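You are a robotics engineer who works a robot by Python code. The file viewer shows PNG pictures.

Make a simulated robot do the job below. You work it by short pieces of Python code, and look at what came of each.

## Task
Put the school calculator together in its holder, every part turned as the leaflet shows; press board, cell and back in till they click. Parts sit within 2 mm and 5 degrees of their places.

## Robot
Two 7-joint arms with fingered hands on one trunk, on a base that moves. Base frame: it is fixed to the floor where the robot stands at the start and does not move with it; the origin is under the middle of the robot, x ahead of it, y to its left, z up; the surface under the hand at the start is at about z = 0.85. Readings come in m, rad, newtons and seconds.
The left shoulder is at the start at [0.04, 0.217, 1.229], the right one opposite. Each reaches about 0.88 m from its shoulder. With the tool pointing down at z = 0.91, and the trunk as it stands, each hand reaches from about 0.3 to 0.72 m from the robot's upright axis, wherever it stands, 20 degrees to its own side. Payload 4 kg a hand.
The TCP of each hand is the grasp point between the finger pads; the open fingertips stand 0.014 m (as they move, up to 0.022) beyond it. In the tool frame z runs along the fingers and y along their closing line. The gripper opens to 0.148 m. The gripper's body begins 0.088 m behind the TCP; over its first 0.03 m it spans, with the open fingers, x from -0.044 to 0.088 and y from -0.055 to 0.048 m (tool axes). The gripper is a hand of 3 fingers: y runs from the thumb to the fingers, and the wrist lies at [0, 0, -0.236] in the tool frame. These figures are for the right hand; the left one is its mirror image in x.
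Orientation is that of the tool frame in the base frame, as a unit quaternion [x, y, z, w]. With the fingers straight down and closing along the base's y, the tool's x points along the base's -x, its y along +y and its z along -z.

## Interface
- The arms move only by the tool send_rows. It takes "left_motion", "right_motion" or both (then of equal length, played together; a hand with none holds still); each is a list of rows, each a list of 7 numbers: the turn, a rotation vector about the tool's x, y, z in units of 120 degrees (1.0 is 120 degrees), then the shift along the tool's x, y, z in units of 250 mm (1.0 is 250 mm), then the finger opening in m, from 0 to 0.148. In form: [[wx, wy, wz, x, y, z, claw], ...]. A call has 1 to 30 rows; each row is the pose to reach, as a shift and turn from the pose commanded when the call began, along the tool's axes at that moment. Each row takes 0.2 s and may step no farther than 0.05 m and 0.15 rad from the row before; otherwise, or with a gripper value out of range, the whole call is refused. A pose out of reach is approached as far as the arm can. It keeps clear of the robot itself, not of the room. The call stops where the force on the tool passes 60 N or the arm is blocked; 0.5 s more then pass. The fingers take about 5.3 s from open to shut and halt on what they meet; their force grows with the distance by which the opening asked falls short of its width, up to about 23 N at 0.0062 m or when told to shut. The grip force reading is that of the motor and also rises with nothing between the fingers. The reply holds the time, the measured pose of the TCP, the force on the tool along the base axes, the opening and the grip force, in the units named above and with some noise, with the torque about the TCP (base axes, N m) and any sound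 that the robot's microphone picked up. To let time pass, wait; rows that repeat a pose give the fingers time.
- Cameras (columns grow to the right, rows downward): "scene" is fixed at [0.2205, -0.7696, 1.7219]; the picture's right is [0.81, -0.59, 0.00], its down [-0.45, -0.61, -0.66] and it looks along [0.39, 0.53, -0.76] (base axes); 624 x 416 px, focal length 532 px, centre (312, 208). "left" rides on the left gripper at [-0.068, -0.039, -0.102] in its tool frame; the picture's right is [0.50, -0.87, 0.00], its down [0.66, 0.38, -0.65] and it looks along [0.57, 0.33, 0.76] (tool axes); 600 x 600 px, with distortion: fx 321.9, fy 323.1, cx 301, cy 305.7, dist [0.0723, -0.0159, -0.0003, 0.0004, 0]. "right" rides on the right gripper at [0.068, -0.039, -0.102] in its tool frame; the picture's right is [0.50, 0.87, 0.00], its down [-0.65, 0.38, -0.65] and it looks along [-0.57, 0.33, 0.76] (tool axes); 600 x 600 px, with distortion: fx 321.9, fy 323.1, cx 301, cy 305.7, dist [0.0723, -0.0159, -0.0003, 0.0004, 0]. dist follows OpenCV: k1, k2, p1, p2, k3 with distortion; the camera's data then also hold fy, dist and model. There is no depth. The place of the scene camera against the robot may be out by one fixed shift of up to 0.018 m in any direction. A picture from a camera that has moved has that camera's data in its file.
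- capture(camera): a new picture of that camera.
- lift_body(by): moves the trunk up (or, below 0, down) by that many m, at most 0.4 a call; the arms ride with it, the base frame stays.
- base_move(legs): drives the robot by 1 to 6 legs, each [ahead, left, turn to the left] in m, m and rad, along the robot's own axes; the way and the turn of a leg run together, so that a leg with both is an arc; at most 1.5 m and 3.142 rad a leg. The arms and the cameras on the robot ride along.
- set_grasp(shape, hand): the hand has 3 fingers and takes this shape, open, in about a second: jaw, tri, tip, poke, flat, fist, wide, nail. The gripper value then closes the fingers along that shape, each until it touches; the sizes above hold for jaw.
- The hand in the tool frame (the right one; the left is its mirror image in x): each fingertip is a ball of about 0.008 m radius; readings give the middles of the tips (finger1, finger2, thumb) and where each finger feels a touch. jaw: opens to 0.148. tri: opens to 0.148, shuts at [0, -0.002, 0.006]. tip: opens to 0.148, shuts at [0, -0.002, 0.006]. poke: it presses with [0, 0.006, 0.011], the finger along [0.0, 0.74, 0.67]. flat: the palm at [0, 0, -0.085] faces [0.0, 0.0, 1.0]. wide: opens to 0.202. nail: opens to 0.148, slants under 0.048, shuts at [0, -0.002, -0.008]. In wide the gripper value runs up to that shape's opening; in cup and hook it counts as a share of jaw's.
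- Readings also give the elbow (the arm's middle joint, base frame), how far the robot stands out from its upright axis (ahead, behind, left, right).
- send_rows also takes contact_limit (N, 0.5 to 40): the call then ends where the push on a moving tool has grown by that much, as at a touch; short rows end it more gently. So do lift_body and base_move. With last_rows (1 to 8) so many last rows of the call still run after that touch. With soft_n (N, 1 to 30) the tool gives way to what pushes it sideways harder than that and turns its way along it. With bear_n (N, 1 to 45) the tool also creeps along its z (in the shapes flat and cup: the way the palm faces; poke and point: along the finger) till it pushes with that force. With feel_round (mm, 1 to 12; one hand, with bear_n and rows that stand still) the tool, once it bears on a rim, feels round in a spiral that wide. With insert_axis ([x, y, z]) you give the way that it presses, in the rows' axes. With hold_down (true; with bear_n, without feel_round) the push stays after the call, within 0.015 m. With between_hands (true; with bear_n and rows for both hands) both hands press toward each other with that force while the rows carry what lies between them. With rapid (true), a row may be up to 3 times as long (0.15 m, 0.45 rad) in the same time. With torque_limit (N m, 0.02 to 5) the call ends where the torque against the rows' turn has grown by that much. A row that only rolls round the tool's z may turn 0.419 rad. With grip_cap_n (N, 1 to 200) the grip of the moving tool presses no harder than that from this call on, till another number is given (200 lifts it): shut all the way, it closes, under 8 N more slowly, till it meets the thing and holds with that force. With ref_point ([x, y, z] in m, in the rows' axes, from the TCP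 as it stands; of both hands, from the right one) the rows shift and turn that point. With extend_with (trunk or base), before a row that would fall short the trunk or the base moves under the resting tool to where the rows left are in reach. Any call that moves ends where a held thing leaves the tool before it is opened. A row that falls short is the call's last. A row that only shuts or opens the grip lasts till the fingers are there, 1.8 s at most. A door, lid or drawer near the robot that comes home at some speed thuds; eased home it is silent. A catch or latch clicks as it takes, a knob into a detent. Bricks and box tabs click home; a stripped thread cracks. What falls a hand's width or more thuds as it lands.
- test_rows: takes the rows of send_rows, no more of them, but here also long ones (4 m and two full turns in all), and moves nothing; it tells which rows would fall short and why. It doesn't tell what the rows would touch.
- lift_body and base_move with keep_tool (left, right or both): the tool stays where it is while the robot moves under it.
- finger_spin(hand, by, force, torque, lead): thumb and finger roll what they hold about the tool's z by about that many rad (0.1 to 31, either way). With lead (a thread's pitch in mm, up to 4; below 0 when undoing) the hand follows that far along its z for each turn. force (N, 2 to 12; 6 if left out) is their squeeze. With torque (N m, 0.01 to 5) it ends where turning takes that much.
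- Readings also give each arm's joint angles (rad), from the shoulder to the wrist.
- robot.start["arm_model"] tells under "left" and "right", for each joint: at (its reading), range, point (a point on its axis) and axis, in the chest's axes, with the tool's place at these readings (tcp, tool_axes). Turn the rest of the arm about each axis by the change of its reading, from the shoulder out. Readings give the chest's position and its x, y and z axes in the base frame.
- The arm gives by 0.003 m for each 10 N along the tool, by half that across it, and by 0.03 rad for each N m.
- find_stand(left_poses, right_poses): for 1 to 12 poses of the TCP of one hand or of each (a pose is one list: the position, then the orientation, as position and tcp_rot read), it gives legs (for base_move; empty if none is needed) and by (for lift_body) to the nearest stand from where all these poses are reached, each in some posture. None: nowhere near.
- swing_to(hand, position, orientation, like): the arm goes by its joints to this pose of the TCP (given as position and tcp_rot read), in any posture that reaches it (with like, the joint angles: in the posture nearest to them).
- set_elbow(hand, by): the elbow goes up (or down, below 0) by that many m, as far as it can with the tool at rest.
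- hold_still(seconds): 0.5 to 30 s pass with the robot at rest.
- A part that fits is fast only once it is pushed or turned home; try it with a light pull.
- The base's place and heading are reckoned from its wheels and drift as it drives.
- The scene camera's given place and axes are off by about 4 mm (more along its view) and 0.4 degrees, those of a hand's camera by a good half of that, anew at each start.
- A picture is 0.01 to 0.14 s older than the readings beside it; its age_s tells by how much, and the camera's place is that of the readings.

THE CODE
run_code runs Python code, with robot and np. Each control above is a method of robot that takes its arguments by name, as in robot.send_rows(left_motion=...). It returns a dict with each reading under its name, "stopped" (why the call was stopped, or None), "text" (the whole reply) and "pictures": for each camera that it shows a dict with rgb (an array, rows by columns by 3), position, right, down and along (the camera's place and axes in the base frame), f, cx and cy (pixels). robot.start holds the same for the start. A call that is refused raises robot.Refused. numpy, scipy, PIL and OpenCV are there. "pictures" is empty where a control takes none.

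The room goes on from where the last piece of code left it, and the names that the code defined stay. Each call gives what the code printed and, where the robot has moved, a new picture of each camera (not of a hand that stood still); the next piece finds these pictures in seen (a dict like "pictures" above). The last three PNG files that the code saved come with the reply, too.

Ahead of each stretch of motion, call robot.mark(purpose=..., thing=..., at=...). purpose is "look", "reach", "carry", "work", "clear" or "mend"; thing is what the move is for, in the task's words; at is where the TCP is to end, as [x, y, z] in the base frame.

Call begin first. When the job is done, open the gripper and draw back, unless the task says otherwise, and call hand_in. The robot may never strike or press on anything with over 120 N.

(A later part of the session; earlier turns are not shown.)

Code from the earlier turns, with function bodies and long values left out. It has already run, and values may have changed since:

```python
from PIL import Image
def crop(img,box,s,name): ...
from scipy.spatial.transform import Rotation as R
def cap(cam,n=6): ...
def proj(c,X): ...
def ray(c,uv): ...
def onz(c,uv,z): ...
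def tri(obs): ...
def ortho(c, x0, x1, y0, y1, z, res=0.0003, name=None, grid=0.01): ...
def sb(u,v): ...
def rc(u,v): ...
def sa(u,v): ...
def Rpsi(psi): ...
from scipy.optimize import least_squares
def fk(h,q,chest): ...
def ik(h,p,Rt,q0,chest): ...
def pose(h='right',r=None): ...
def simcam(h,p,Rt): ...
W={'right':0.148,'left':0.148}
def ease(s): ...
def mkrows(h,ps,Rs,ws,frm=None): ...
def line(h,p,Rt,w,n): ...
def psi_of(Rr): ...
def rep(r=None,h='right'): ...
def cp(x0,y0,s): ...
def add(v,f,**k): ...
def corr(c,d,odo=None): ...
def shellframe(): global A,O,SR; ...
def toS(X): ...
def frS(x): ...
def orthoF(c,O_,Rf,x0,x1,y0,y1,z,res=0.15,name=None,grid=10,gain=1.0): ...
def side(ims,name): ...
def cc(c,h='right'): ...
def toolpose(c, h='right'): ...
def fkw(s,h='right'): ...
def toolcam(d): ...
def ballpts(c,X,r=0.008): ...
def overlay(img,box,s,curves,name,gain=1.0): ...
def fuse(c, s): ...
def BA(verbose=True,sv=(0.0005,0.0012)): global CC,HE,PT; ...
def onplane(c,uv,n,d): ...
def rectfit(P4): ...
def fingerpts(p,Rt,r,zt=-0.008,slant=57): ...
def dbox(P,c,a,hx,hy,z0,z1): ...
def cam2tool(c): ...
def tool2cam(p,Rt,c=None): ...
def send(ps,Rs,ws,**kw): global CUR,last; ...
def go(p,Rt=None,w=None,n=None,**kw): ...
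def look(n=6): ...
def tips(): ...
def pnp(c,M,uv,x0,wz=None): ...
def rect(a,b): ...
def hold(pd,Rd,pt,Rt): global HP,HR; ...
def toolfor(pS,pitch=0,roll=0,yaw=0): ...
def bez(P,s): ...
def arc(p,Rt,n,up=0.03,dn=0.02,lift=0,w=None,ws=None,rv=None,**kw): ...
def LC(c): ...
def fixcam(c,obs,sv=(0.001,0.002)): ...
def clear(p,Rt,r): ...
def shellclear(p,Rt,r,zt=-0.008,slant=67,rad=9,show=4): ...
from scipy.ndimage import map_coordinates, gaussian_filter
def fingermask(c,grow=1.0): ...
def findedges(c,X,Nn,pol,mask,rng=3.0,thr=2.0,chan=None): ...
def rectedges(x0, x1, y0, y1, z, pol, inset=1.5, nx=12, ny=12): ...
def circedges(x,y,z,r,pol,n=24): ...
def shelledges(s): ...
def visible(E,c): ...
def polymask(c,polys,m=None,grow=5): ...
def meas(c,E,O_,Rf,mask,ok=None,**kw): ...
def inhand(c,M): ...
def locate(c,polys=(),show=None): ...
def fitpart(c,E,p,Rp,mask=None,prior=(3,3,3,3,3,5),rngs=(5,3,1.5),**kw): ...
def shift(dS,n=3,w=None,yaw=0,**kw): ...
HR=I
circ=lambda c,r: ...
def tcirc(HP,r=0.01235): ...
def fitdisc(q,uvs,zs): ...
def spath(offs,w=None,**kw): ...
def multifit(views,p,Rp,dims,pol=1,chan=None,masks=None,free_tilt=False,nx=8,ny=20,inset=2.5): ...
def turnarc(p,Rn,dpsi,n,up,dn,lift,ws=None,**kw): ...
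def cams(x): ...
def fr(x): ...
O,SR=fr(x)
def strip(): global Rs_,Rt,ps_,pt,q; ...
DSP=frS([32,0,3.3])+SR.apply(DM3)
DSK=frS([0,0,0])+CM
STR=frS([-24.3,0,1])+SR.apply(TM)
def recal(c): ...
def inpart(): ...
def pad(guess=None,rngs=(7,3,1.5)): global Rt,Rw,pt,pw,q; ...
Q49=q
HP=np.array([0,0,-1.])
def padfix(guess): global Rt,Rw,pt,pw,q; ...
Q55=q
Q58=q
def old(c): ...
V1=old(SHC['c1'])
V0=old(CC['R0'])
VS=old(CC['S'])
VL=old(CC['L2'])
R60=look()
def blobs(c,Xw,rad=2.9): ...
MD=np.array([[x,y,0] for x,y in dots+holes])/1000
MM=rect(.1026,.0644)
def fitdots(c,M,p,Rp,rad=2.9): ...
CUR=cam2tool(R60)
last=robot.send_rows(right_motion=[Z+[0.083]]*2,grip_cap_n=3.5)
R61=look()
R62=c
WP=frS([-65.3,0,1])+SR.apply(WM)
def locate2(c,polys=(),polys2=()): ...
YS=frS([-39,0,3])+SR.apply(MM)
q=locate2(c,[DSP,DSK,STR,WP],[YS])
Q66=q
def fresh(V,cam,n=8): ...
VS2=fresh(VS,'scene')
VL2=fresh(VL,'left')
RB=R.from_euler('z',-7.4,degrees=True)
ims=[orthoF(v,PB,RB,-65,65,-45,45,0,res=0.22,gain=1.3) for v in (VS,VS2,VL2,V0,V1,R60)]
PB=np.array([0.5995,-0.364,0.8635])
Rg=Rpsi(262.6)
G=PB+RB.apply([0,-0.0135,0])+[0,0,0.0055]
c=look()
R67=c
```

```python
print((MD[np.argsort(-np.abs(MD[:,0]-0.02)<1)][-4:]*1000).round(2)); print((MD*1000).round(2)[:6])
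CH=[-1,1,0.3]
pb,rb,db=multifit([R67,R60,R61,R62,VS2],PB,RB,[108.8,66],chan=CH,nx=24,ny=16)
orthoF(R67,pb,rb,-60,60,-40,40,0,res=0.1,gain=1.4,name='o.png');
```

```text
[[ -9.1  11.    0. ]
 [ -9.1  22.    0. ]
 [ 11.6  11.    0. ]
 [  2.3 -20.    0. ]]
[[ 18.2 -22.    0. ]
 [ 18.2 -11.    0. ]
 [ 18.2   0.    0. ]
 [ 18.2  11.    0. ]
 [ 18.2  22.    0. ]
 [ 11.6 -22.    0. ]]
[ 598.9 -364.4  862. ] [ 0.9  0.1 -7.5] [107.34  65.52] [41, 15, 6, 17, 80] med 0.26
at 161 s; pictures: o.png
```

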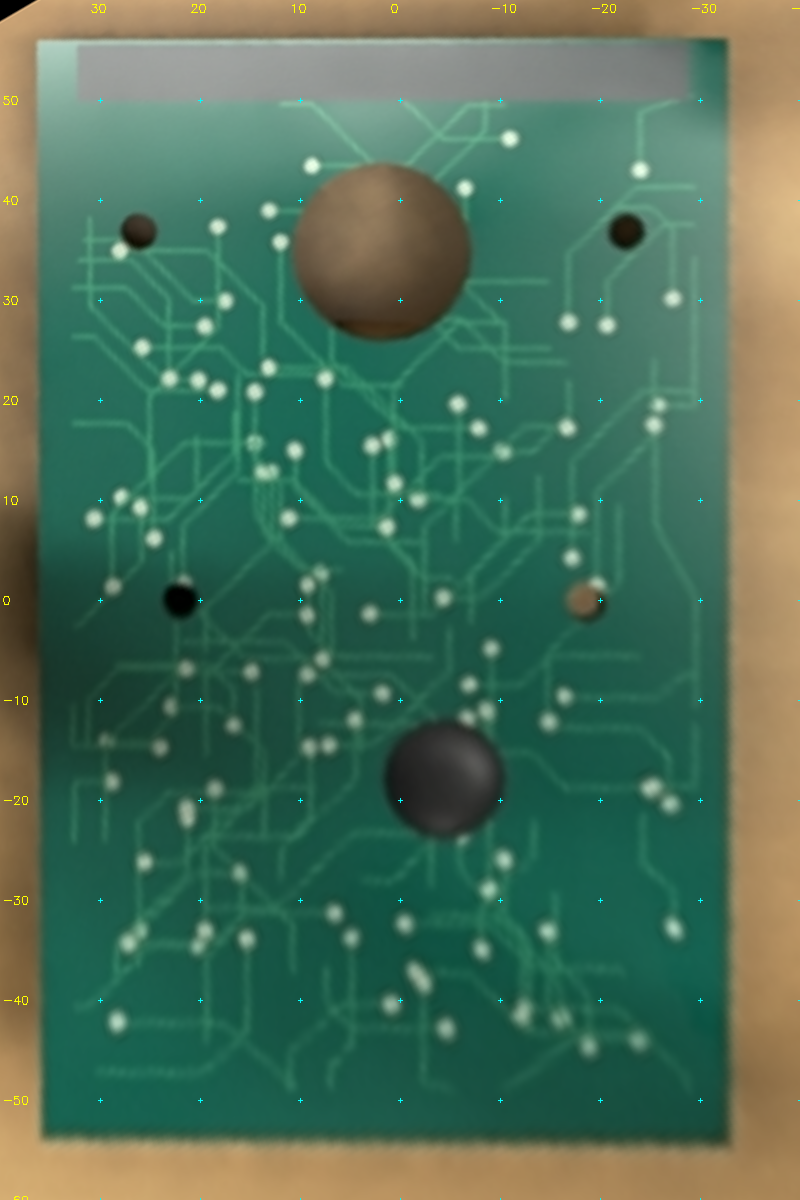

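```python
pb=pb+rb.apply([0.001,0.0017,0])+[0,0,0.0015]; pb=pb+(R67['position']-pb)*[0.012,0.012,0]; rb=R.from_euler('z',-7.4,degrees=True)
def boardE(L,Wd,xh): return rectedges(-L/2,L/2,-Wd/2,Wd/2,0,1,2.5,24,16),np.vstack([circedges(xh,s*24,0,1.8,-1,10) for s in(1,-1)]+[circedges(xh-36.7,20,0,1.8,-1,10)])
x=np.r_[np.zeros(6),108.9,68.0,35.4,0]
P_=lambda d:(pb+d[:3]/1000,R.from_rotvec(np.radians(d[3:6]))*rb)
for rng in(5,2.5,1.5):
    E1,E2=boardE(*x[6:9]); m1=meas(R67,E1,*P_(x),fingermask(R67),rng=rng,chan=CH); m2=meas(R67,E2,*P_(x),None,rng=min(rng,2.5),chan=[-0.3,1,0])
    def fun(x):
        a,b=P_(x); E1,E2=boardE(*x[6:9]); E2=E2.copy(); E2[:,:3]-=E2[:,6:9]*x[9]
        return np.concatenate([((proj(R67,a+b.apply(E[i,:3]/1000))-uv)*n).sum(1)/0.3 for E,(i,uv,n) in((E1,m1),(E2,m2))]+[x[3:5]/0.3])
    so=least_squares(fun,x,loss='soft_l1'); x=so.x
pb,rb=P_(x); print(pb,rb.as_euler('xyz',degrees=True),x[6:],len(m1[0]),len(m2[0]),np.median(abs(so.fun))*.3)
BL,BW,BX=x[6:9]
orthoF(R67,pb,rb,-60,60,-40,40,0,res=0.1,gain=1.4,name='o.png');
```

```text
[ 0.60075014 -0.3626083   0.86342864] [ 0.148024   -0.47511369 -7.31968037] [109.39603054  67.93384263  35.64023251  -0.14256967] 80 30 0.09035773591395029
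at 161 s; pictures: o.png
```

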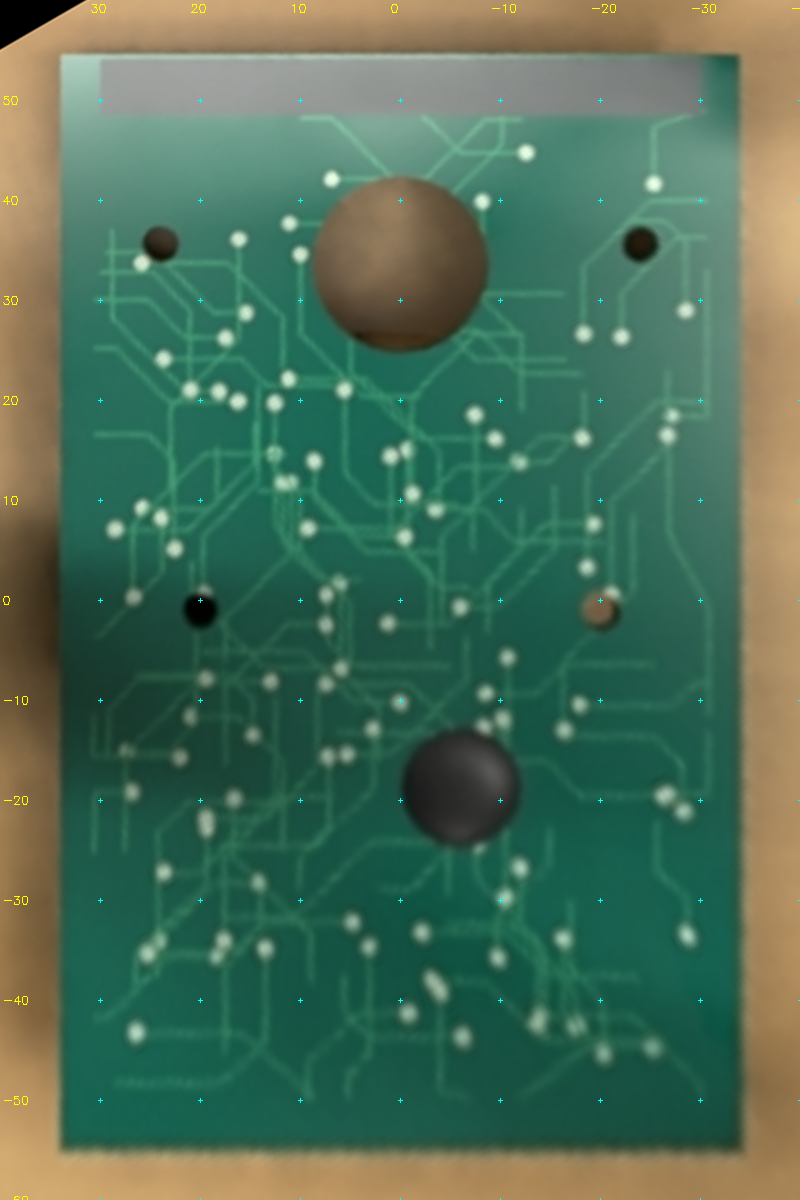

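```python
from scipy.ndimage import maximum_filter
im=orthoF(R67,pb,rb,-52,47,-32,32,0,res=0.1,grid=0).astype(float)[:,:,0]
dg=gaussian_filter(im,5)-gaussian_filter(im,14); pk=np.argwhere((dg==maximum_filter(dg,15))&(dg>12))
Pd=np.stack([47-pk[:,0]*.1,32-pk[:,1]*.1,0*pk[:,0]],1)
D=np.linalg.norm(Pd[:,None]-Pd[None],axis=2)+np.eye(len(Pd))*99; k=D.min(1)>3.2
for cx,cy,rr in((35.6,24,4),(35.6,-24,4),(-1,20,4),(-1,-20,4),(33.6,0,11),(-19,-6,9)): k&=np.hypot(Pd[:,0]-cx,Pd[:,1]-cy)>rr
BD=Pd[k]/1000; print(len(BD))
def wblobs(c,Xw,rad=1.7):
    out=[]; m=fingermask(c); img=c['f32'][:,:,0]
    g=np.arange(-rad,rad+.01,0.15); a,b=np.meshgrid(g,g); k=a*a+b*b<rad*rad; dP=np.stack([a[k],b[k],0*a[k]],1)/1000
    for i,X in enumerate(Xw):
        u,v=proj(c,X)[0]
        if not(10<u<590 and 10<v<590) or m[int(v)-4:int(v)+5,int(u)-4:int(u)+5].any(): continue
        Y=X.copy()
        for it in range(6):
            Pw=Y+dP; uv=proj(c,Pw); val=map_coordinates(img,[uv[:,1],uv[:,0]],order=1); hi,lo=val.max(),np.percentile(val,15)
            w=np.clip((val-lo)/(hi-lo+1e-6)*2.5-0.75,0,1); Y=(Pw*w[:,None]).sum(0)/(w.sum()+1e-9)
        if hi-lo>15: out.append((i,proj(c,Y)[0],Y))
    return [np.array([o[j] for o in out]) for j in range(3)]
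i,uv,Y=wblobs(R67,pb+rb.apply(BD)); BD=rb.inv().apply(Y-pb); BD[:,2]=0
BE=boardE(BL,BW,BX)[0]; BM=np.array([[sx*BL/2,sy*BW/2,0] for sx in(1,-1) for sy in(1,-1)])/1000
def fitboard(c,p,Rp,edges=True):
    if edges: p,Rp=fitpart(c,BE,p,Rp,chan=CH,rngs=(8,4,2))
    d=np.zeros(6); P_=lambda d:(p+d[:3]/1000,R.from_rotvec(np.radians(d[3:]))*Rp)
    for it in range(3):
        a,b=P_(d); i,uv,_=wblobs(c,a+b.apply(BD))
        so=least_squares(lambda d:np.r_[(proj(c,P_(d)[0]+P_(d)[1].apply(BD[i]))-uv).ravel()/0.3,d/5],d,loss='cauchy',f_scale=(6,2,1.5)[it]); d=so.x
    a,b=P_(d); c['puv']=uv; print('board',(a*1000).round(1),'in shell',toS(a).round(1),(SR.inv()*b).as_euler('xyz',degrees=True).round(1),'n',len(i),'med %.2f'%(np.median(np.abs(so.fun))*.3)); return a,b
Rg=Rpsi(262.68); G=pb+R.from_euler('z',-7.32,degrees=True).apply([0,-0.0138,0]); G[2]=0.8634+0.0048
CUR=cam2tool(R67)
p0=CUR[0]; W['right']=0.098
send([p0+(G-p0)*np.array([min(1,s*1.6),min(1,s*1.6),s]) for s in (0.25,0.55,0.8,0.95,1)],[Rg]*5,[0.108,0.104,0.101,0.098,0.098],contact_limit=3)
c=look(); R68=c; ptc,Rtc=cam2tool(c); a,b=fitboard(c,pb,rb); hold(a,b,ptc,Rtc); print(inpart(),HR.as_euler('xyz',degrees=True))
```

```text
56
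t 162.4 stop None p [ 0.5983 -0.3755  0.8685] psi 262.78 z [ 0.002 -0.    -1.   ] F [-0.2, 0.7, 1.6] T [-0.09, 0.08, 0.05] w 0.0977 g 0.1 tips [[0.0494, 0.0287, 0.006], [-0.0489, 0.0287, 0.0062], [-0.0006, -0.057, 0.0067]]
   right_touch [[0.0513, 0.0275, 0.0151], [-0.0514, 0.0281, 0.0152], None]
   right joints allow a turn about the tool's z of [4.538, -1.571]
fused [ 599.3 -375.6  868.4] 262.81 [ 0.0026  0.     -1.    ]  vs CUR [0.3 0.7 0.2]
part [ 600.4 -361.7  863.3] in shell [  75.9 -124.3   -0.5] [ 0.4 -0.6  2.6] n 70 med 0.10
board [ 600.3 -361.6  863.1] in shell [  75.8 -124.3   -0.7] [ 0.2 -0.4  2.6] n 56 med 0.04
in hand [ -0.7 -13.9   5.3]
[[50.2, -42.5, -0.8], [-48.1, -42.8, -0.5], [-0.0, 43.0, -1.5], [52.1, -41.4, -9.9], [-50.6, -42.2, -9.5], None] [-1.79811146e+02  2.54644091e-01  1.41309256e-01]
at 162 s; pictures: scene, right
```

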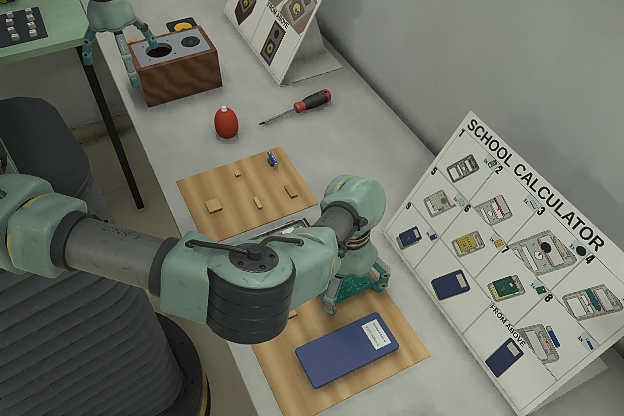

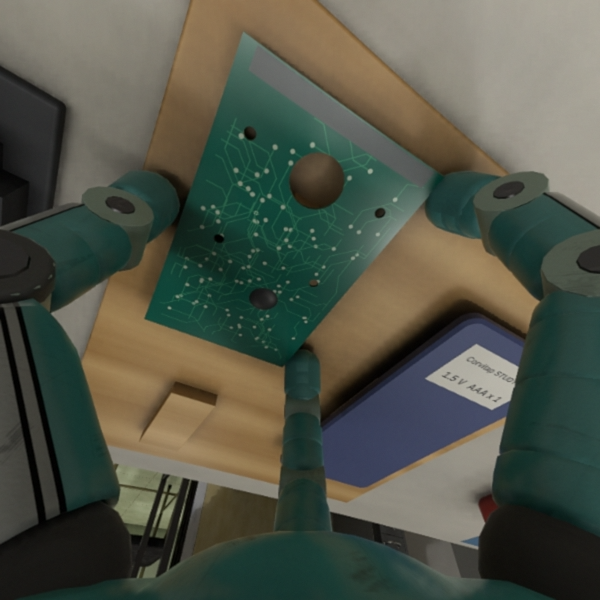

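```python
spath([[0,0,0.3]],w=[0.0855],grip_cap_n=4)
c=look(); R69=c; ptc,Rtc=cam2tool(c); a,b=fitboard(c,a,b); hold(a,b,ptc,Rtc); print(inpart(),HR.as_euler('xyz',degrees=True))
```

```text
t 163.7 stop None p [ 0.5985 -0.3755  0.8683] psi 262.66 z [ 0.002 -0.002 -1.   ] F [0.4, -1.1, 3.8] T [-0.1, 0.01, 0.02] w 0.0905 g 3.3 tips [[0.0456, 0.027, 0.0054], [-0.045, 0.0267, 0.0057], [0.0006, -0.0541, 0.0061]]
   right_touch [[0.0454, 0.0226, 0.0097], [-0.0468, 0.0229, 0.0108], [-0.0006, -0.048, 0.0057]]
   right joints allow a turn about the tool's z of [4.538, -1.571]
fused [ 598.7 -375.9  868. ] 262.73 [ 0.002  -0.0024 -1.    ]  vs CUR [-0.3  0.4 -0.5]
part [ 599.7 -361.9  863. ] in shell [  75.3 -124.6   -0.8] [-0.1 -0.5  2.5] n 66 med 0.10
board [ 599.7 -361.9  862.8] in shell [  75.2 -124.6   -0.9] [-0.3 -0.3  2.5] n 54 med 0.06
in hand [ -0.8 -14.1   5.1]
[[46.4, -41.0, -0.6], [-44.2, -40.9, -0.6], [1.3, 40.0, -0.9], [46.2, -36.6, -4.9], [-46.0, -37.0, -5.7], [0.1, 33.9, -0.5]] [1.79814893e+02 1.74663930e-01 8.83088737e-02]
at 164 s; pictures: scene, right
```

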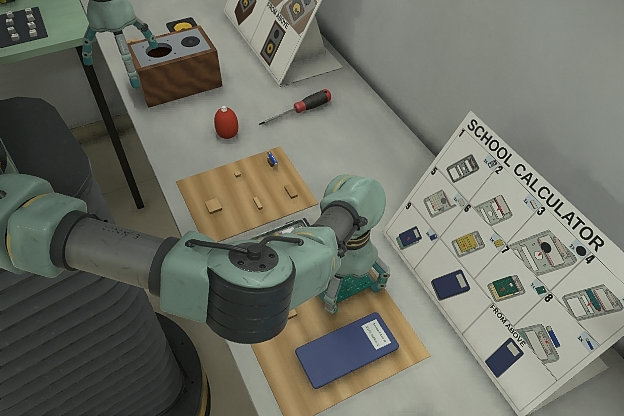

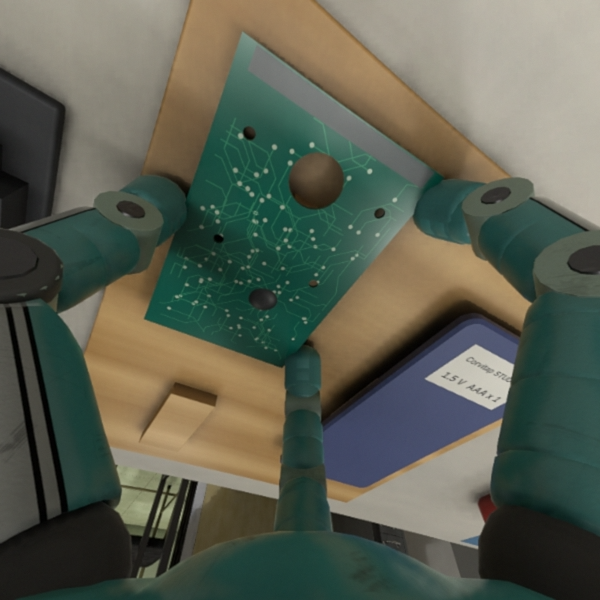

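```python
pt,Rt=toolfor([-35.5,0,24])
robot.mark(purpose="carry",thing="green circuit board",at=[float(x) for x in pt])
spath([[0,0,1],[0,0,2],[0,0,4],[0,0,9]])
c=look(); R70=c; ptc,Rtc=cam2tool(c); a,b=fitboard(c,ptc+Rtc.apply(HP),Rtc*HR); hold(a,b,ptc,Rtc); print(inpart(),HR.as_euler('xyz',degrees=True))
ims=[]
for v in (Q49,Q55,Q58,Q66):
    ims.append(np.hstack([orthoF(v,frS([px,py,0]),SR,-6,6,-6,6,6.8,res=0.04,gain=1.3,grid=2) for px,py in((0,24),(0,-24),(-36.7,20),(-36.7,-20))]))
Image.fromarray(np.vstack(ims)).save('o.png')
```

```text
t 164.9 stop None p [ 0.5993 -0.3765  0.8748] psi 262.78 z [ 0.002 -0.    -1.   ] F [0.1, -1.1, -0.1] T [0.0, -0.02, 0.03] w 0.0898 g 4.3 tips [[0.0439, 0.0258, 0.006], [-0.0445, 0.0258, 0.0053], [0.0006, -0.0541, 0.0061]]
   right_touch [[0.0432, 0.019, 0.0066], [-0.0455, 0.0192, 0.006], [-0.0003, -0.0486, 0.006]]
   right joints allow a turn about the tool's z of [4.538, -1.571]
fused [ 599.4 -376.2  874.7] 262.8 [ 2.e-03 -1.e-04 -1.e+00]  vs CUR [ 0.4  0.1 -2.8]
part [ 600.7 -361.5  869.6] in shell [  76.1 -124.     5.8] [ 0.1 -0.6  2.5] n 64 med 0.09
board [ 600.6 -361.4  869.4] in shell [  76.1 -124.     5.7] [-0.1 -0.3  2.4] n 53 med 0.05
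in hand [ -0.6 -14.8   5.2]
[[44.7, -40.5, -1.0], [-43.7, -40.8, 0.0], [1.1, 39.3, -0.8], [44.0, -33.7, -1.6], [-44.7, -34.2, -0.6], [0.2, 33.8, -0.7]] [179.87507211   0.23468963   0.2329675 ]
at 165 s; pictures: scene, right, o.png
```

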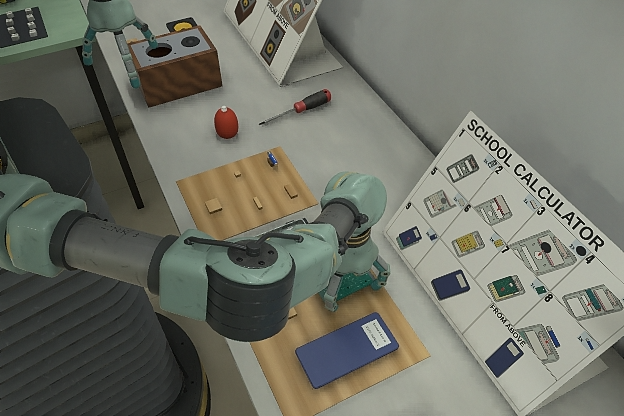

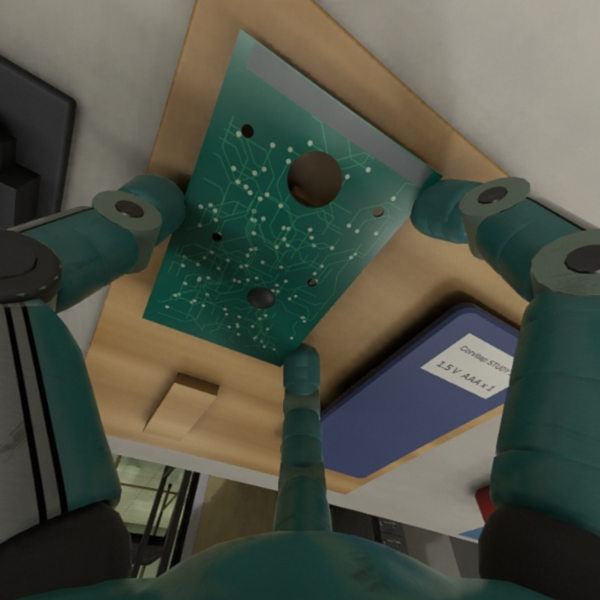

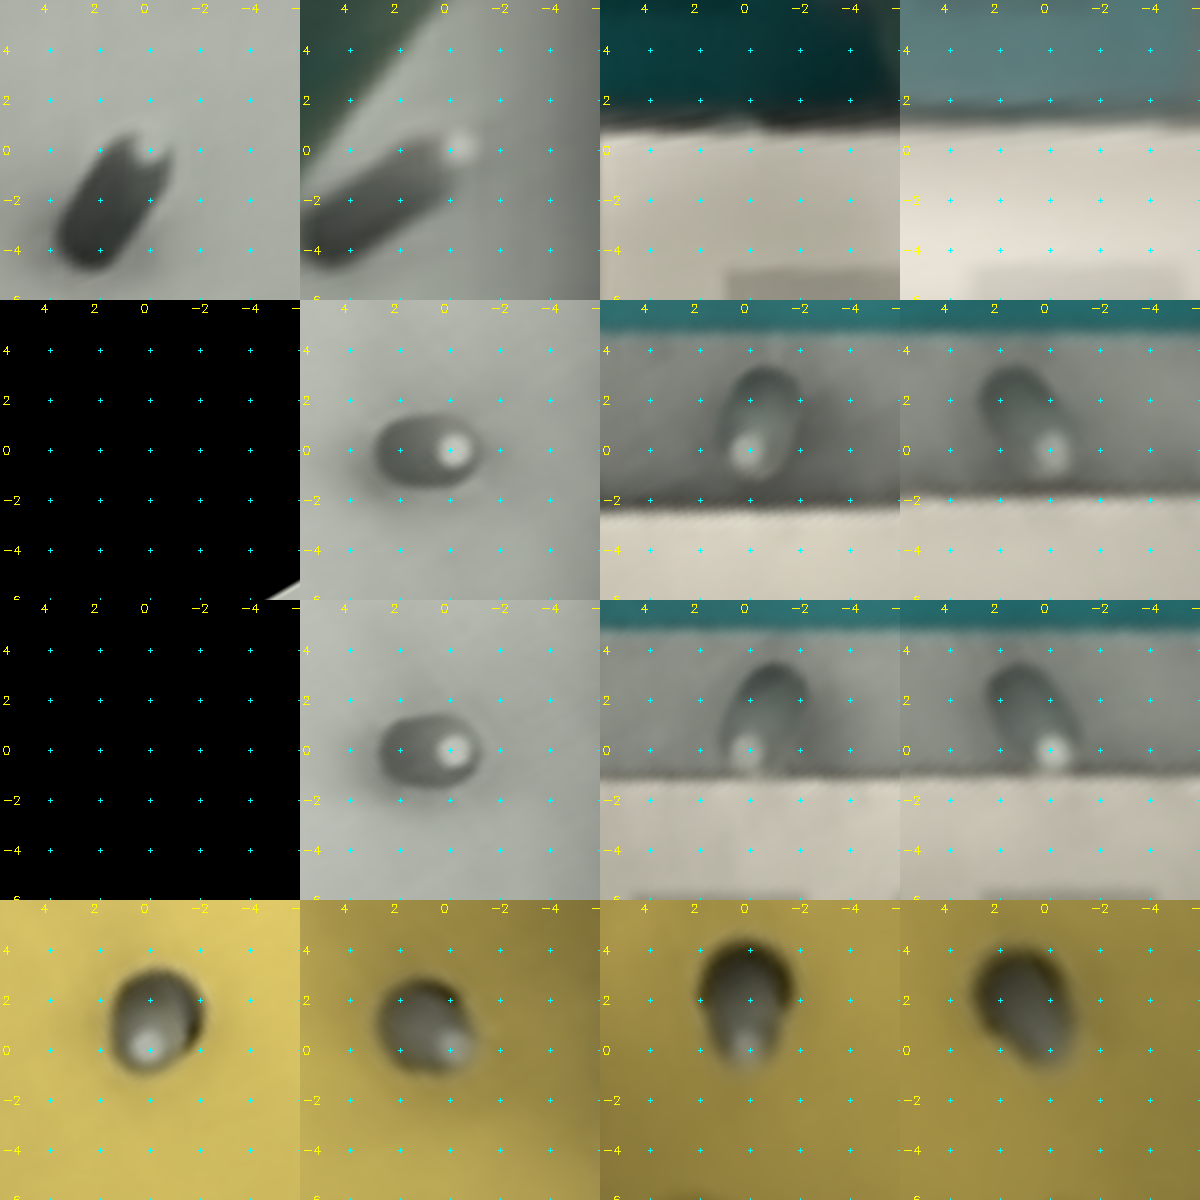

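```python
pt,Rt=toolfor([-36.5,0.7,23.5]); print(toS(pt),Rt.apply([0,0,1]))
CUR=cam2tool(R70)
arc(pt,Rt,12,up=0.045,dn=0.016)
c=look(); q=locate2(c,[DSP,DSK,STR,WP,YS],[inhand(c,BM)]); Q71=q
ptc,Rtc=cam2tool(q); a,b=fitboard(q,ptc+Rtc.apply(HP),Rtc*HR); hold(a,b,ptc,Rtc); print(inpart())
overlay(q['f32'],(0,0,600,450),2.2,[(q['uv'],(255,0,0)),(q['puv'],(255,0,255))],'o.png',1.3);
```

```text
[-35.77924502 -14.15791054  28.70840594] [-0.00366122  0.00285089 -0.99998923]
t 167.8 stop None p [ 0.51   -0.2341  0.8938] psi 260.36 z [-0.008  0.005 -1.   ] F [0.5, -0.2, -0.1] T [0.0, -0.02, 0.0] w 0.0898 g 3.5 tips [[0.0439, 0.0258, 0.006], [-0.0445, 0.0258, 0.0053], [0.0006, -0.0541, 0.0061]]
   right_touch [[0.0433, 0.0189, 0.0057], [-0.0445, 0.0185, 0.0059], [0.0003, -0.0492, 0.0062]]
   right joints allow a turn about the tool's z of [4.189, -2.443]
fused [ 509.  -232.8  894.2] 260.4 [-0.008   0.0047 -1.    ]  vs CUR [-0.3  1.3  1.7]
locate [ 0.3 -1.1 -0.1] n 36 19 med 0.08 tool in shell [-35.7 -14.   30.3]
part [ 511.4 -219.2  888.3] in shell [-36.2   0.9  24.5] [0.2 0.5 0.1] n 64 med 0.09
board [ 511.1 -219.1  888.8] in shell [-36.5   0.9  25.1] [ 0.   0.3 -0. ] n 53 med 0.05
in hand [ -0.7 -14.9   5.3]
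[[44.7, -40.5, -1.0], [-43.7, -40.9, 0.0], [1.1, 39.2, -0.7], [44.1, -33.6, -0.7], [-43.7, -33.6, -0.6], [0.8, 34.3, -0.8]]
at 168 s; pictures: scene, right, o.png
```

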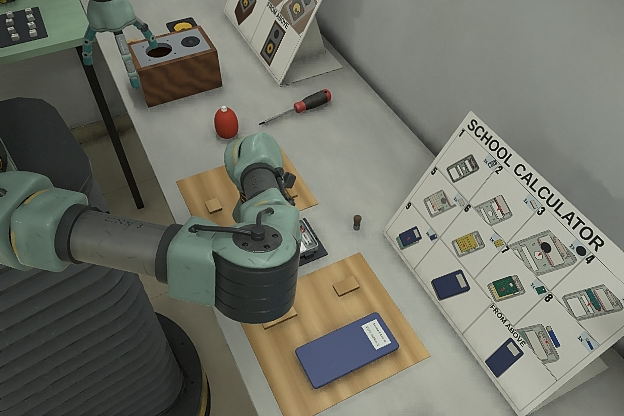

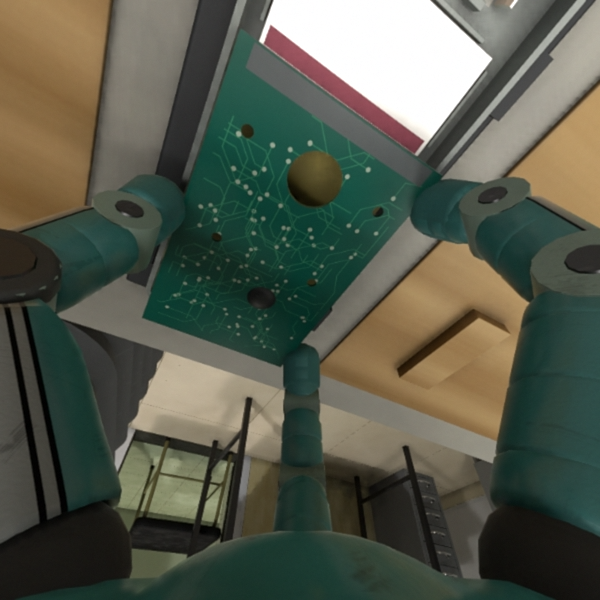

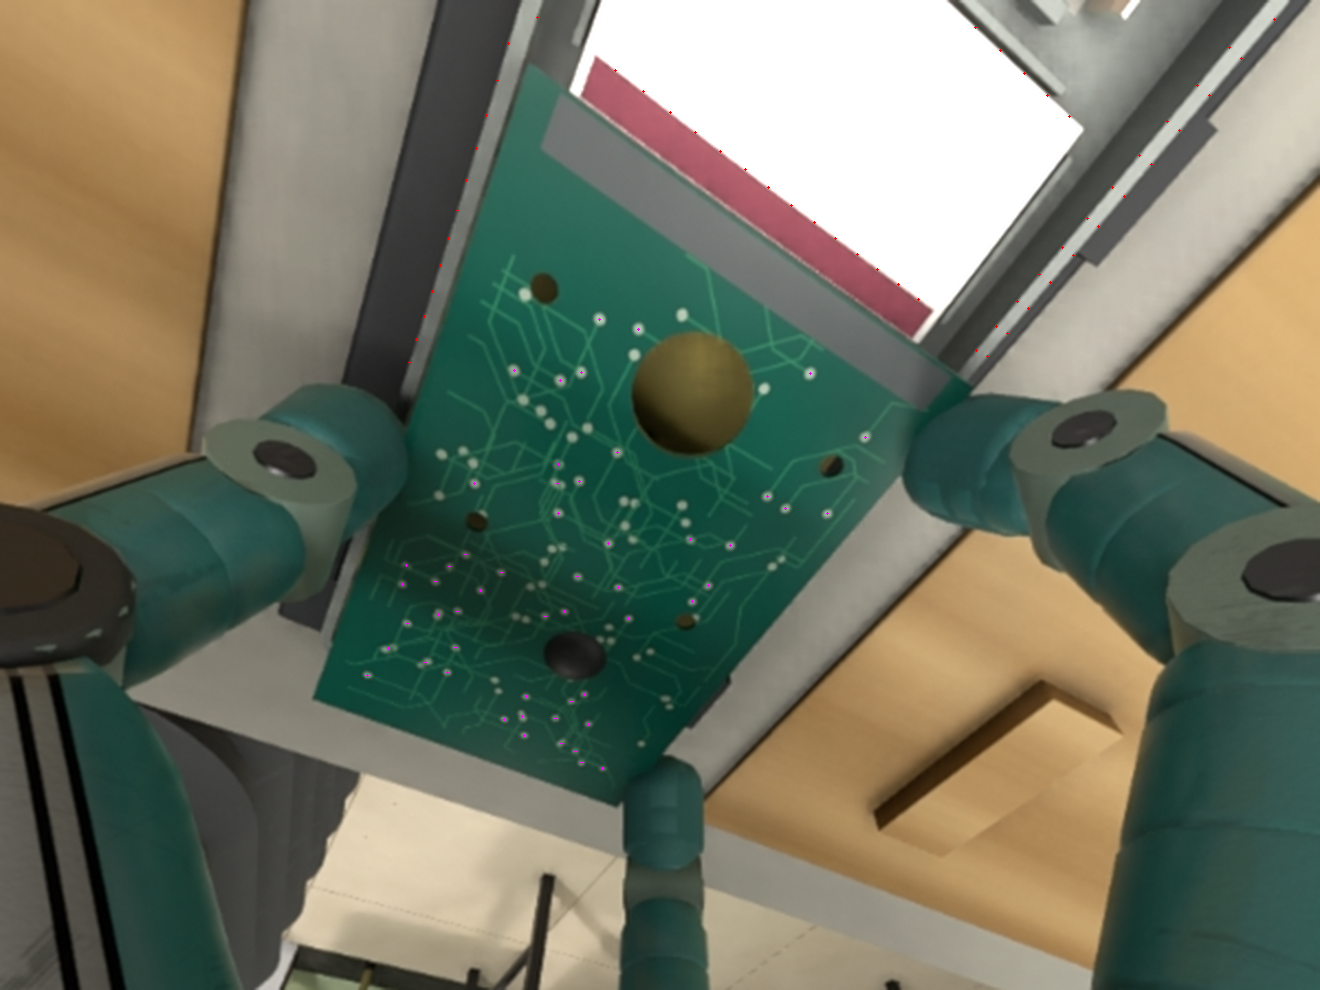

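```python
e=np.array([0.7,-0.9,-5.0])
spath([[e[0],e[1],-2.5],e,e],contact_limit=2.0)
c=look(); q=locate2(c,[DSP,DSK,STR,WP,YS],[inhand(c,BM)]); Q72=q
ptc,Rtc=cam2tool(q); a,b=fitboard(q,ptc+Rtc.apply(HP),Rtc*HR); hold(a,b,ptc,Rtc); print(inpart())
```

```text
t 168.6 stop None p [ 0.5096 -0.2338  0.8904] psi 260.36 z [-0.008  0.005 -1.   ] F [-0.3, -0.9, 0.1] T [-0.03, 0.01, -0.01] w 0.0898 g 3.7 tips [[0.0439, 0.0258, 0.006], [-0.0445, 0.0258, 0.0053], [0.0006, -0.0541, 0.0061]]
   right_touch [[0.0447, 0.0196, 0.0066], [-0.0448, 0.0189, 0.006], [0.0001, -0.0492, 0.0062]]
   right joints allow a turn about the tool's z of [4.189, -2.443]
fused [ 509.8 -233.1  889.9] 260.33 [-0.0083  0.0048 -1.    ]  vs CUR [0.  1.9 2.4]
locate [ 0.3 -1.4 -0.5] n 41 19 med 0.09 tool in shell [-34.8 -14.5  25.6]
part [ 512.1 -219.8  884.4] in shell [-35.4   0.3  20.6] [ 0.1 -0.4  0. ] n 64 med 0.10
board [ 512.  -219.7  884.1] in shell [-35.6   0.4  20.4] [ 0.   0.3 -0.1] n 53 med 0.05
in hand [ -0.7 -14.9   5.3]
[[44.7, -40.5, -1.0], [-43.7, -40.9, 0.0], [1.1, 39.2, -0.7], [45.5, -34.3, -1.6], [-44.0, -34.0, -0.7], [0.6, 34.3, -0.8]]
at 169 s; pictures: scene, right
```

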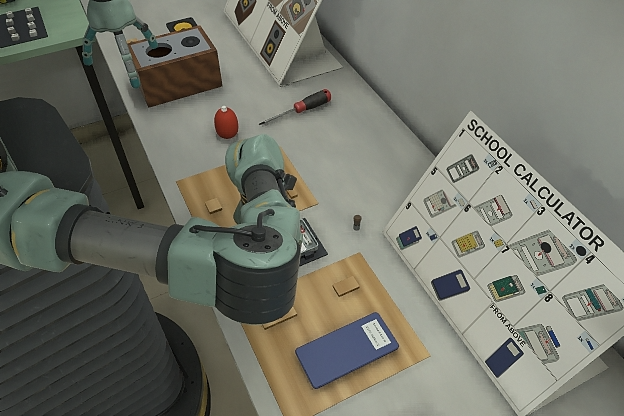

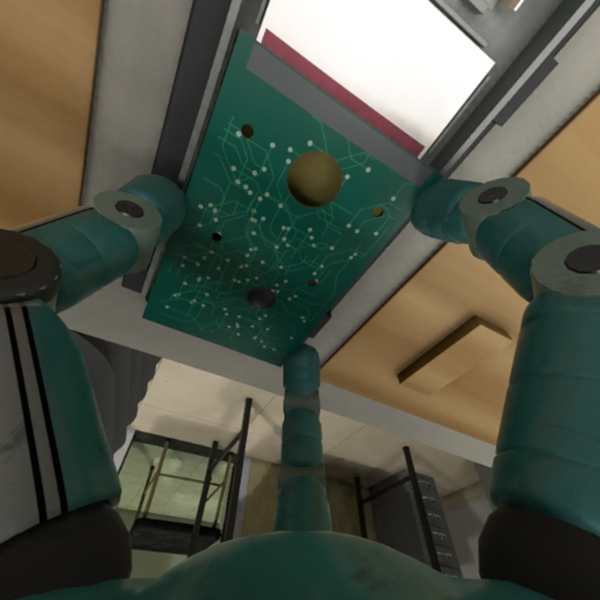

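```python
spath([[-0.05,-0.35,0],[-0.05,-0.35,0]],w=[0.0855,0.099])
c=look(); BS=frS([-35.6,0,6])+SR.apply(BM)
q=locate2(c,[DSP,DSK,STR,WP,YS],[BS]); Q73=q
a,b=fitboard(q,frS([-35.6,0,7]),SR)
overlay(q['f32'],(0,0,600,450),2.2,[(q['uv'],(255,0,0)),(q['puv'],(255,0,255))],'o.png',1.3);
```

```text
t 170.0 stop None p [ 0.5092 -0.2341  0.89  ] psi 260.36 z [-0.008  0.005 -1.   ] F [-0.4, 0.7, -0.7] T [0.01, -0.03, 0.0] w 0.0985 g 0.0 tips [[0.0491, 0.0291, 0.0061], [-0.0498, 0.028, 0.0053], [0.0003, -0.0572, 0.0061]]
   right joints allow a turn about the tool's z of [4.189, -2.443]
fused [ 509.5 -233.5  889.5] 260.35 [-0.0082  0.005  -1.    ]  vs CUR [-0.2  1.9  2. ]
locate [ 0.3 -1.5 -0.3] n 118 5 med 0.08 tool in shell [-35.1 -15.   25.4]
part [ 512.4 -220.3  870.2] in shell [-35.   -0.1   6.4] [-0.  -0.2  0.4] n 77 med 0.07
board [ 512.4 -220.4  869.7] in shell [-35.1  -0.2   6. ] [ 0.2 -0.4  0.4] n 56 med 0.05
at 170 s; pictures: scene, right, o.png
```

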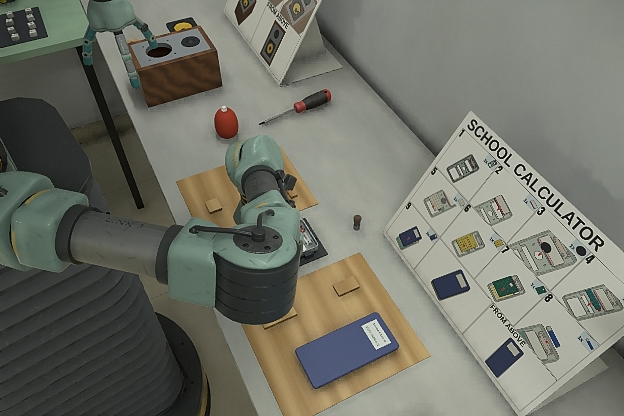

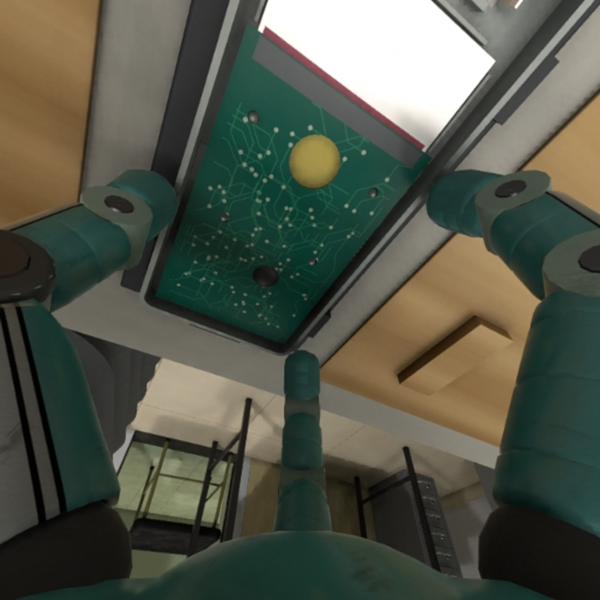

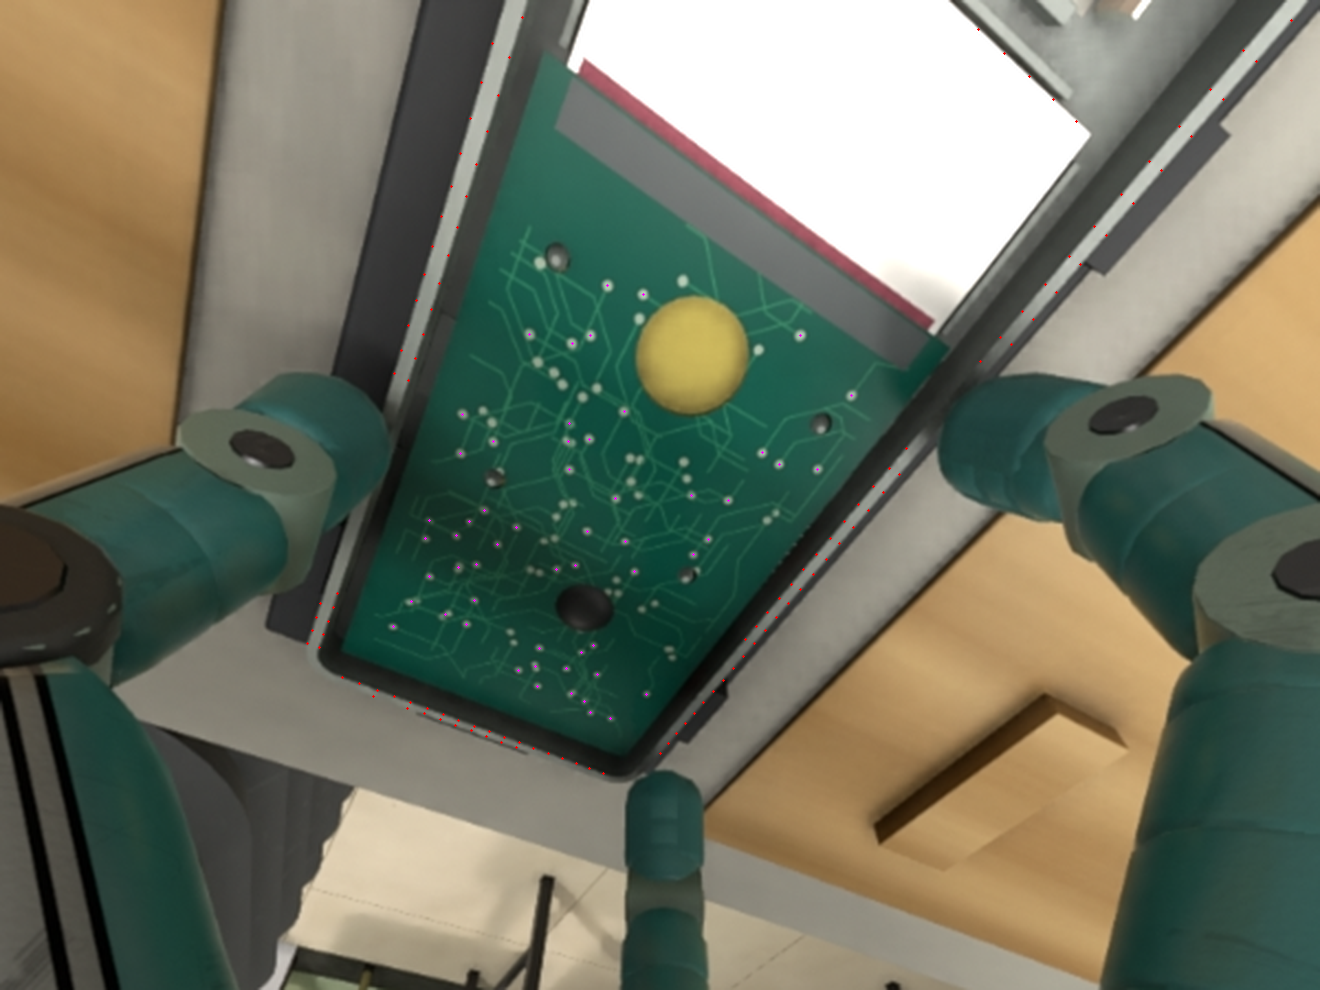

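```python
robot.mark(purpose="work",thing="green circuit board",at=[float(x) for x in frS([-33,-3,20.5])])
n=10; offs=[[2*ease((i+1)/n),12*ease((i+1)/n),min(5,2.5*(i+1))-max(0,i-6)*2] for i in range(n)]
spath(offs,w=list(np.linspace(0.099,0.042,n+1)[1:]),grip_cap_n=200)
c=look(); q=locate2(c,[DSP,DSK,STR,WP,YS],[BS]); Q74=q; ptc,Rtc=cam2tool(q)
print([toS(ptc+Rtc.apply(t)).round(1) for t in last['right_fingertips']]); a,b=fitboard(q,a,b,edges=False)
```

```text
t 172.6 stop None p [ 0.5148 -0.2232  0.8877] psi 260.36 z [-0.008  0.005 -1.   ] F [-0.9, 0.2, -0.5] T [0.0, 0.03, 0.03] w 0.0394 g 0.0 tips [[0.0235, 0.0141, 0.0056], [-0.0243, 0.0136, 0.0056], [-0.0007, -0.0274, 0.0057]]
   right joints allow a turn about the tool's z of [4.189, -2.443]
fused [ 514.6 -223.4  887.8] 260.4 [-0.0082  0.0041 -1.    ]  vs CUR [0.9 0.5 1.3]
locate [-0.5 -0.8 -0.1] n 95 23 med 0.12 tool in shell [-32.7  -3.7  23.9]
[array([ -9.2, -17.7,  18. ]), array([-57. , -17.4,  18.6]), array([-33.5,  23.7,  18.3])]
board [ 512.5 -220.3  869.9] in shell [-35.   -0.1   6.1] [ 0.1 -0.3  0.4] n 24 med 0.05
at 173 s; pictures: scene, right
```

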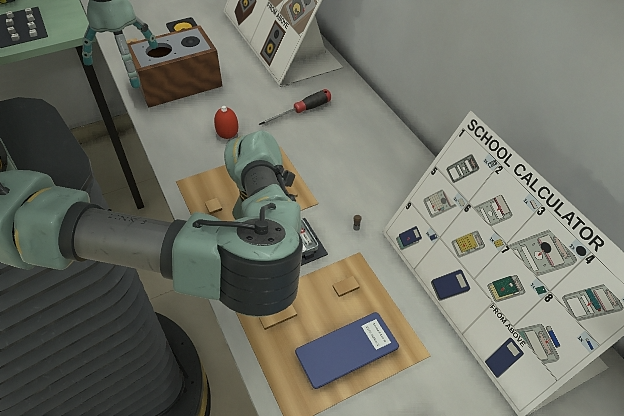

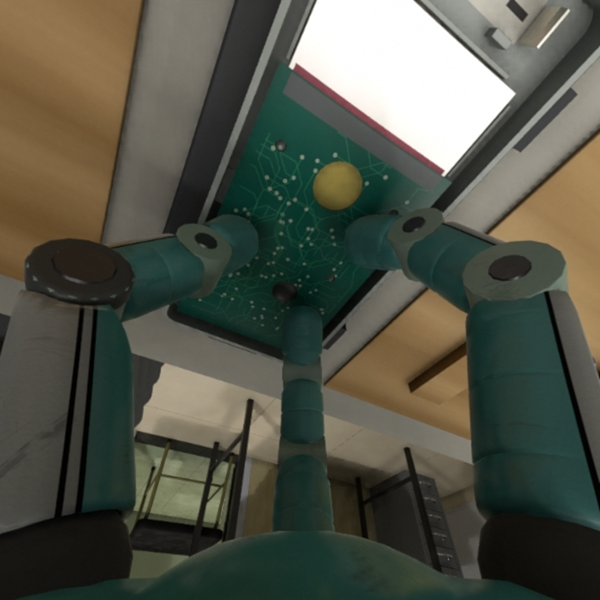

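```python
spath([[3.5,0.3,0],[6,0.5,-1],[6,0.5,-3],[6,0.5,-5],[6,0.5,-7],[6,0.5,-9]],contact_limit=22)
print(last['text'][-900:])
c=look(); q=locate2(c,[DSP,DSK,STR,WP,YS],[BS]); Q75=q; ptc,Rtc=cam2tool(q)
print([toS(ptc+Rtc.apply(t)).round(1) for t in last['right_fingertips']]); a,b=fitboard(q,a,b,edges=False)
```

```text
t 174.2 stop None p [ 0.5201 -0.2233  0.8841] psi 260.36 z [-0.006  0.002 -1.   ] F [0.4, -0.7, 9.6] T [-0.04, -0.01, -0.01] w 0.0416 g 0.0 tips [[0.0252, 0.0134, 0.0063], [-0.0244, 0.0141, 0.0058], [-0.0002, -0.0297, 0.0064]]
   right_touch [[0.0244, 0.0141, 0.0147], [-0.0233, 0.0136, 0.0148], [0.0006, -0.0307, 0.0144]]
   right joints allow a turn about the tool's z of [4.189, -2.443]
   heard snap
.96]
left_elbow: [0.3937, 0.5199, 1.2461]
right_position: [0.5201, -0.2233, 0.8841]
right_tcp_rot: [0.996, -0.084, -0.003, -0.001]
right_ft_force: [0.4, -0.7, 9.6]
right_ft_torque: [-0.04, -0.01, -0.01]
right_width: 0.0416
right_grip_force: 0.0
right_shape: jaw
right_fingertips: [[0.0252, 0.0134, 0.0063], [-0.0244, 0.0141, 0.0058], [-0.0002, -0.0297, 0.0064]]
right_touch: [[0.0244, 0.0141, 0.0147], [-0.0233, 0.0136, 0.0148], [0.0006, -0.0307, 0.0144]]
right_joint angles: [1.557, 0.927, -1.923, 2.046, -2.176, 1.485, -0.684]
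right_elbow: [0.3835, -0.4536, 1.2124]
right joints allow a turn about the tool's z of: [4.189, -2.443]
trunk travel left (down, up): [-0.399, 0.106]
robot x, y, heading: [0.0991, 0.0414, 0.002]
stands out: [0.52, 0.276, 0.551, 0.564]
chest position: [0.1055, 0.0396, 1.226]
chest axes: [[1.0, 0.0012, -0.0032], [-0.0012, 1.0, -0.0003], [0.0032, 0.0003, 1.0]]
heard: snap
fused [ 520.1 -223.6  883.8] 260.38 [-0.0056  0.0023 -1.    ]  vs CUR [0.4 0.8 6.3]
locate [-0.1 -1.  -0.8] n 82 15 med 0.08 tool in shell [-26.7  -3.1  19.3]
[array([ -1.5, -16.3,  12.8]), array([-51.1, -17.2,  13.6]), array([-27.1,  26.7,  12.9])]
board [ 512.4 -220.   868.6] in shell [-35.1   0.2   4.8] [ 0.2 -0.1  0.4] n 32 med 0.05
at 174 s; pictures: scene, right
```

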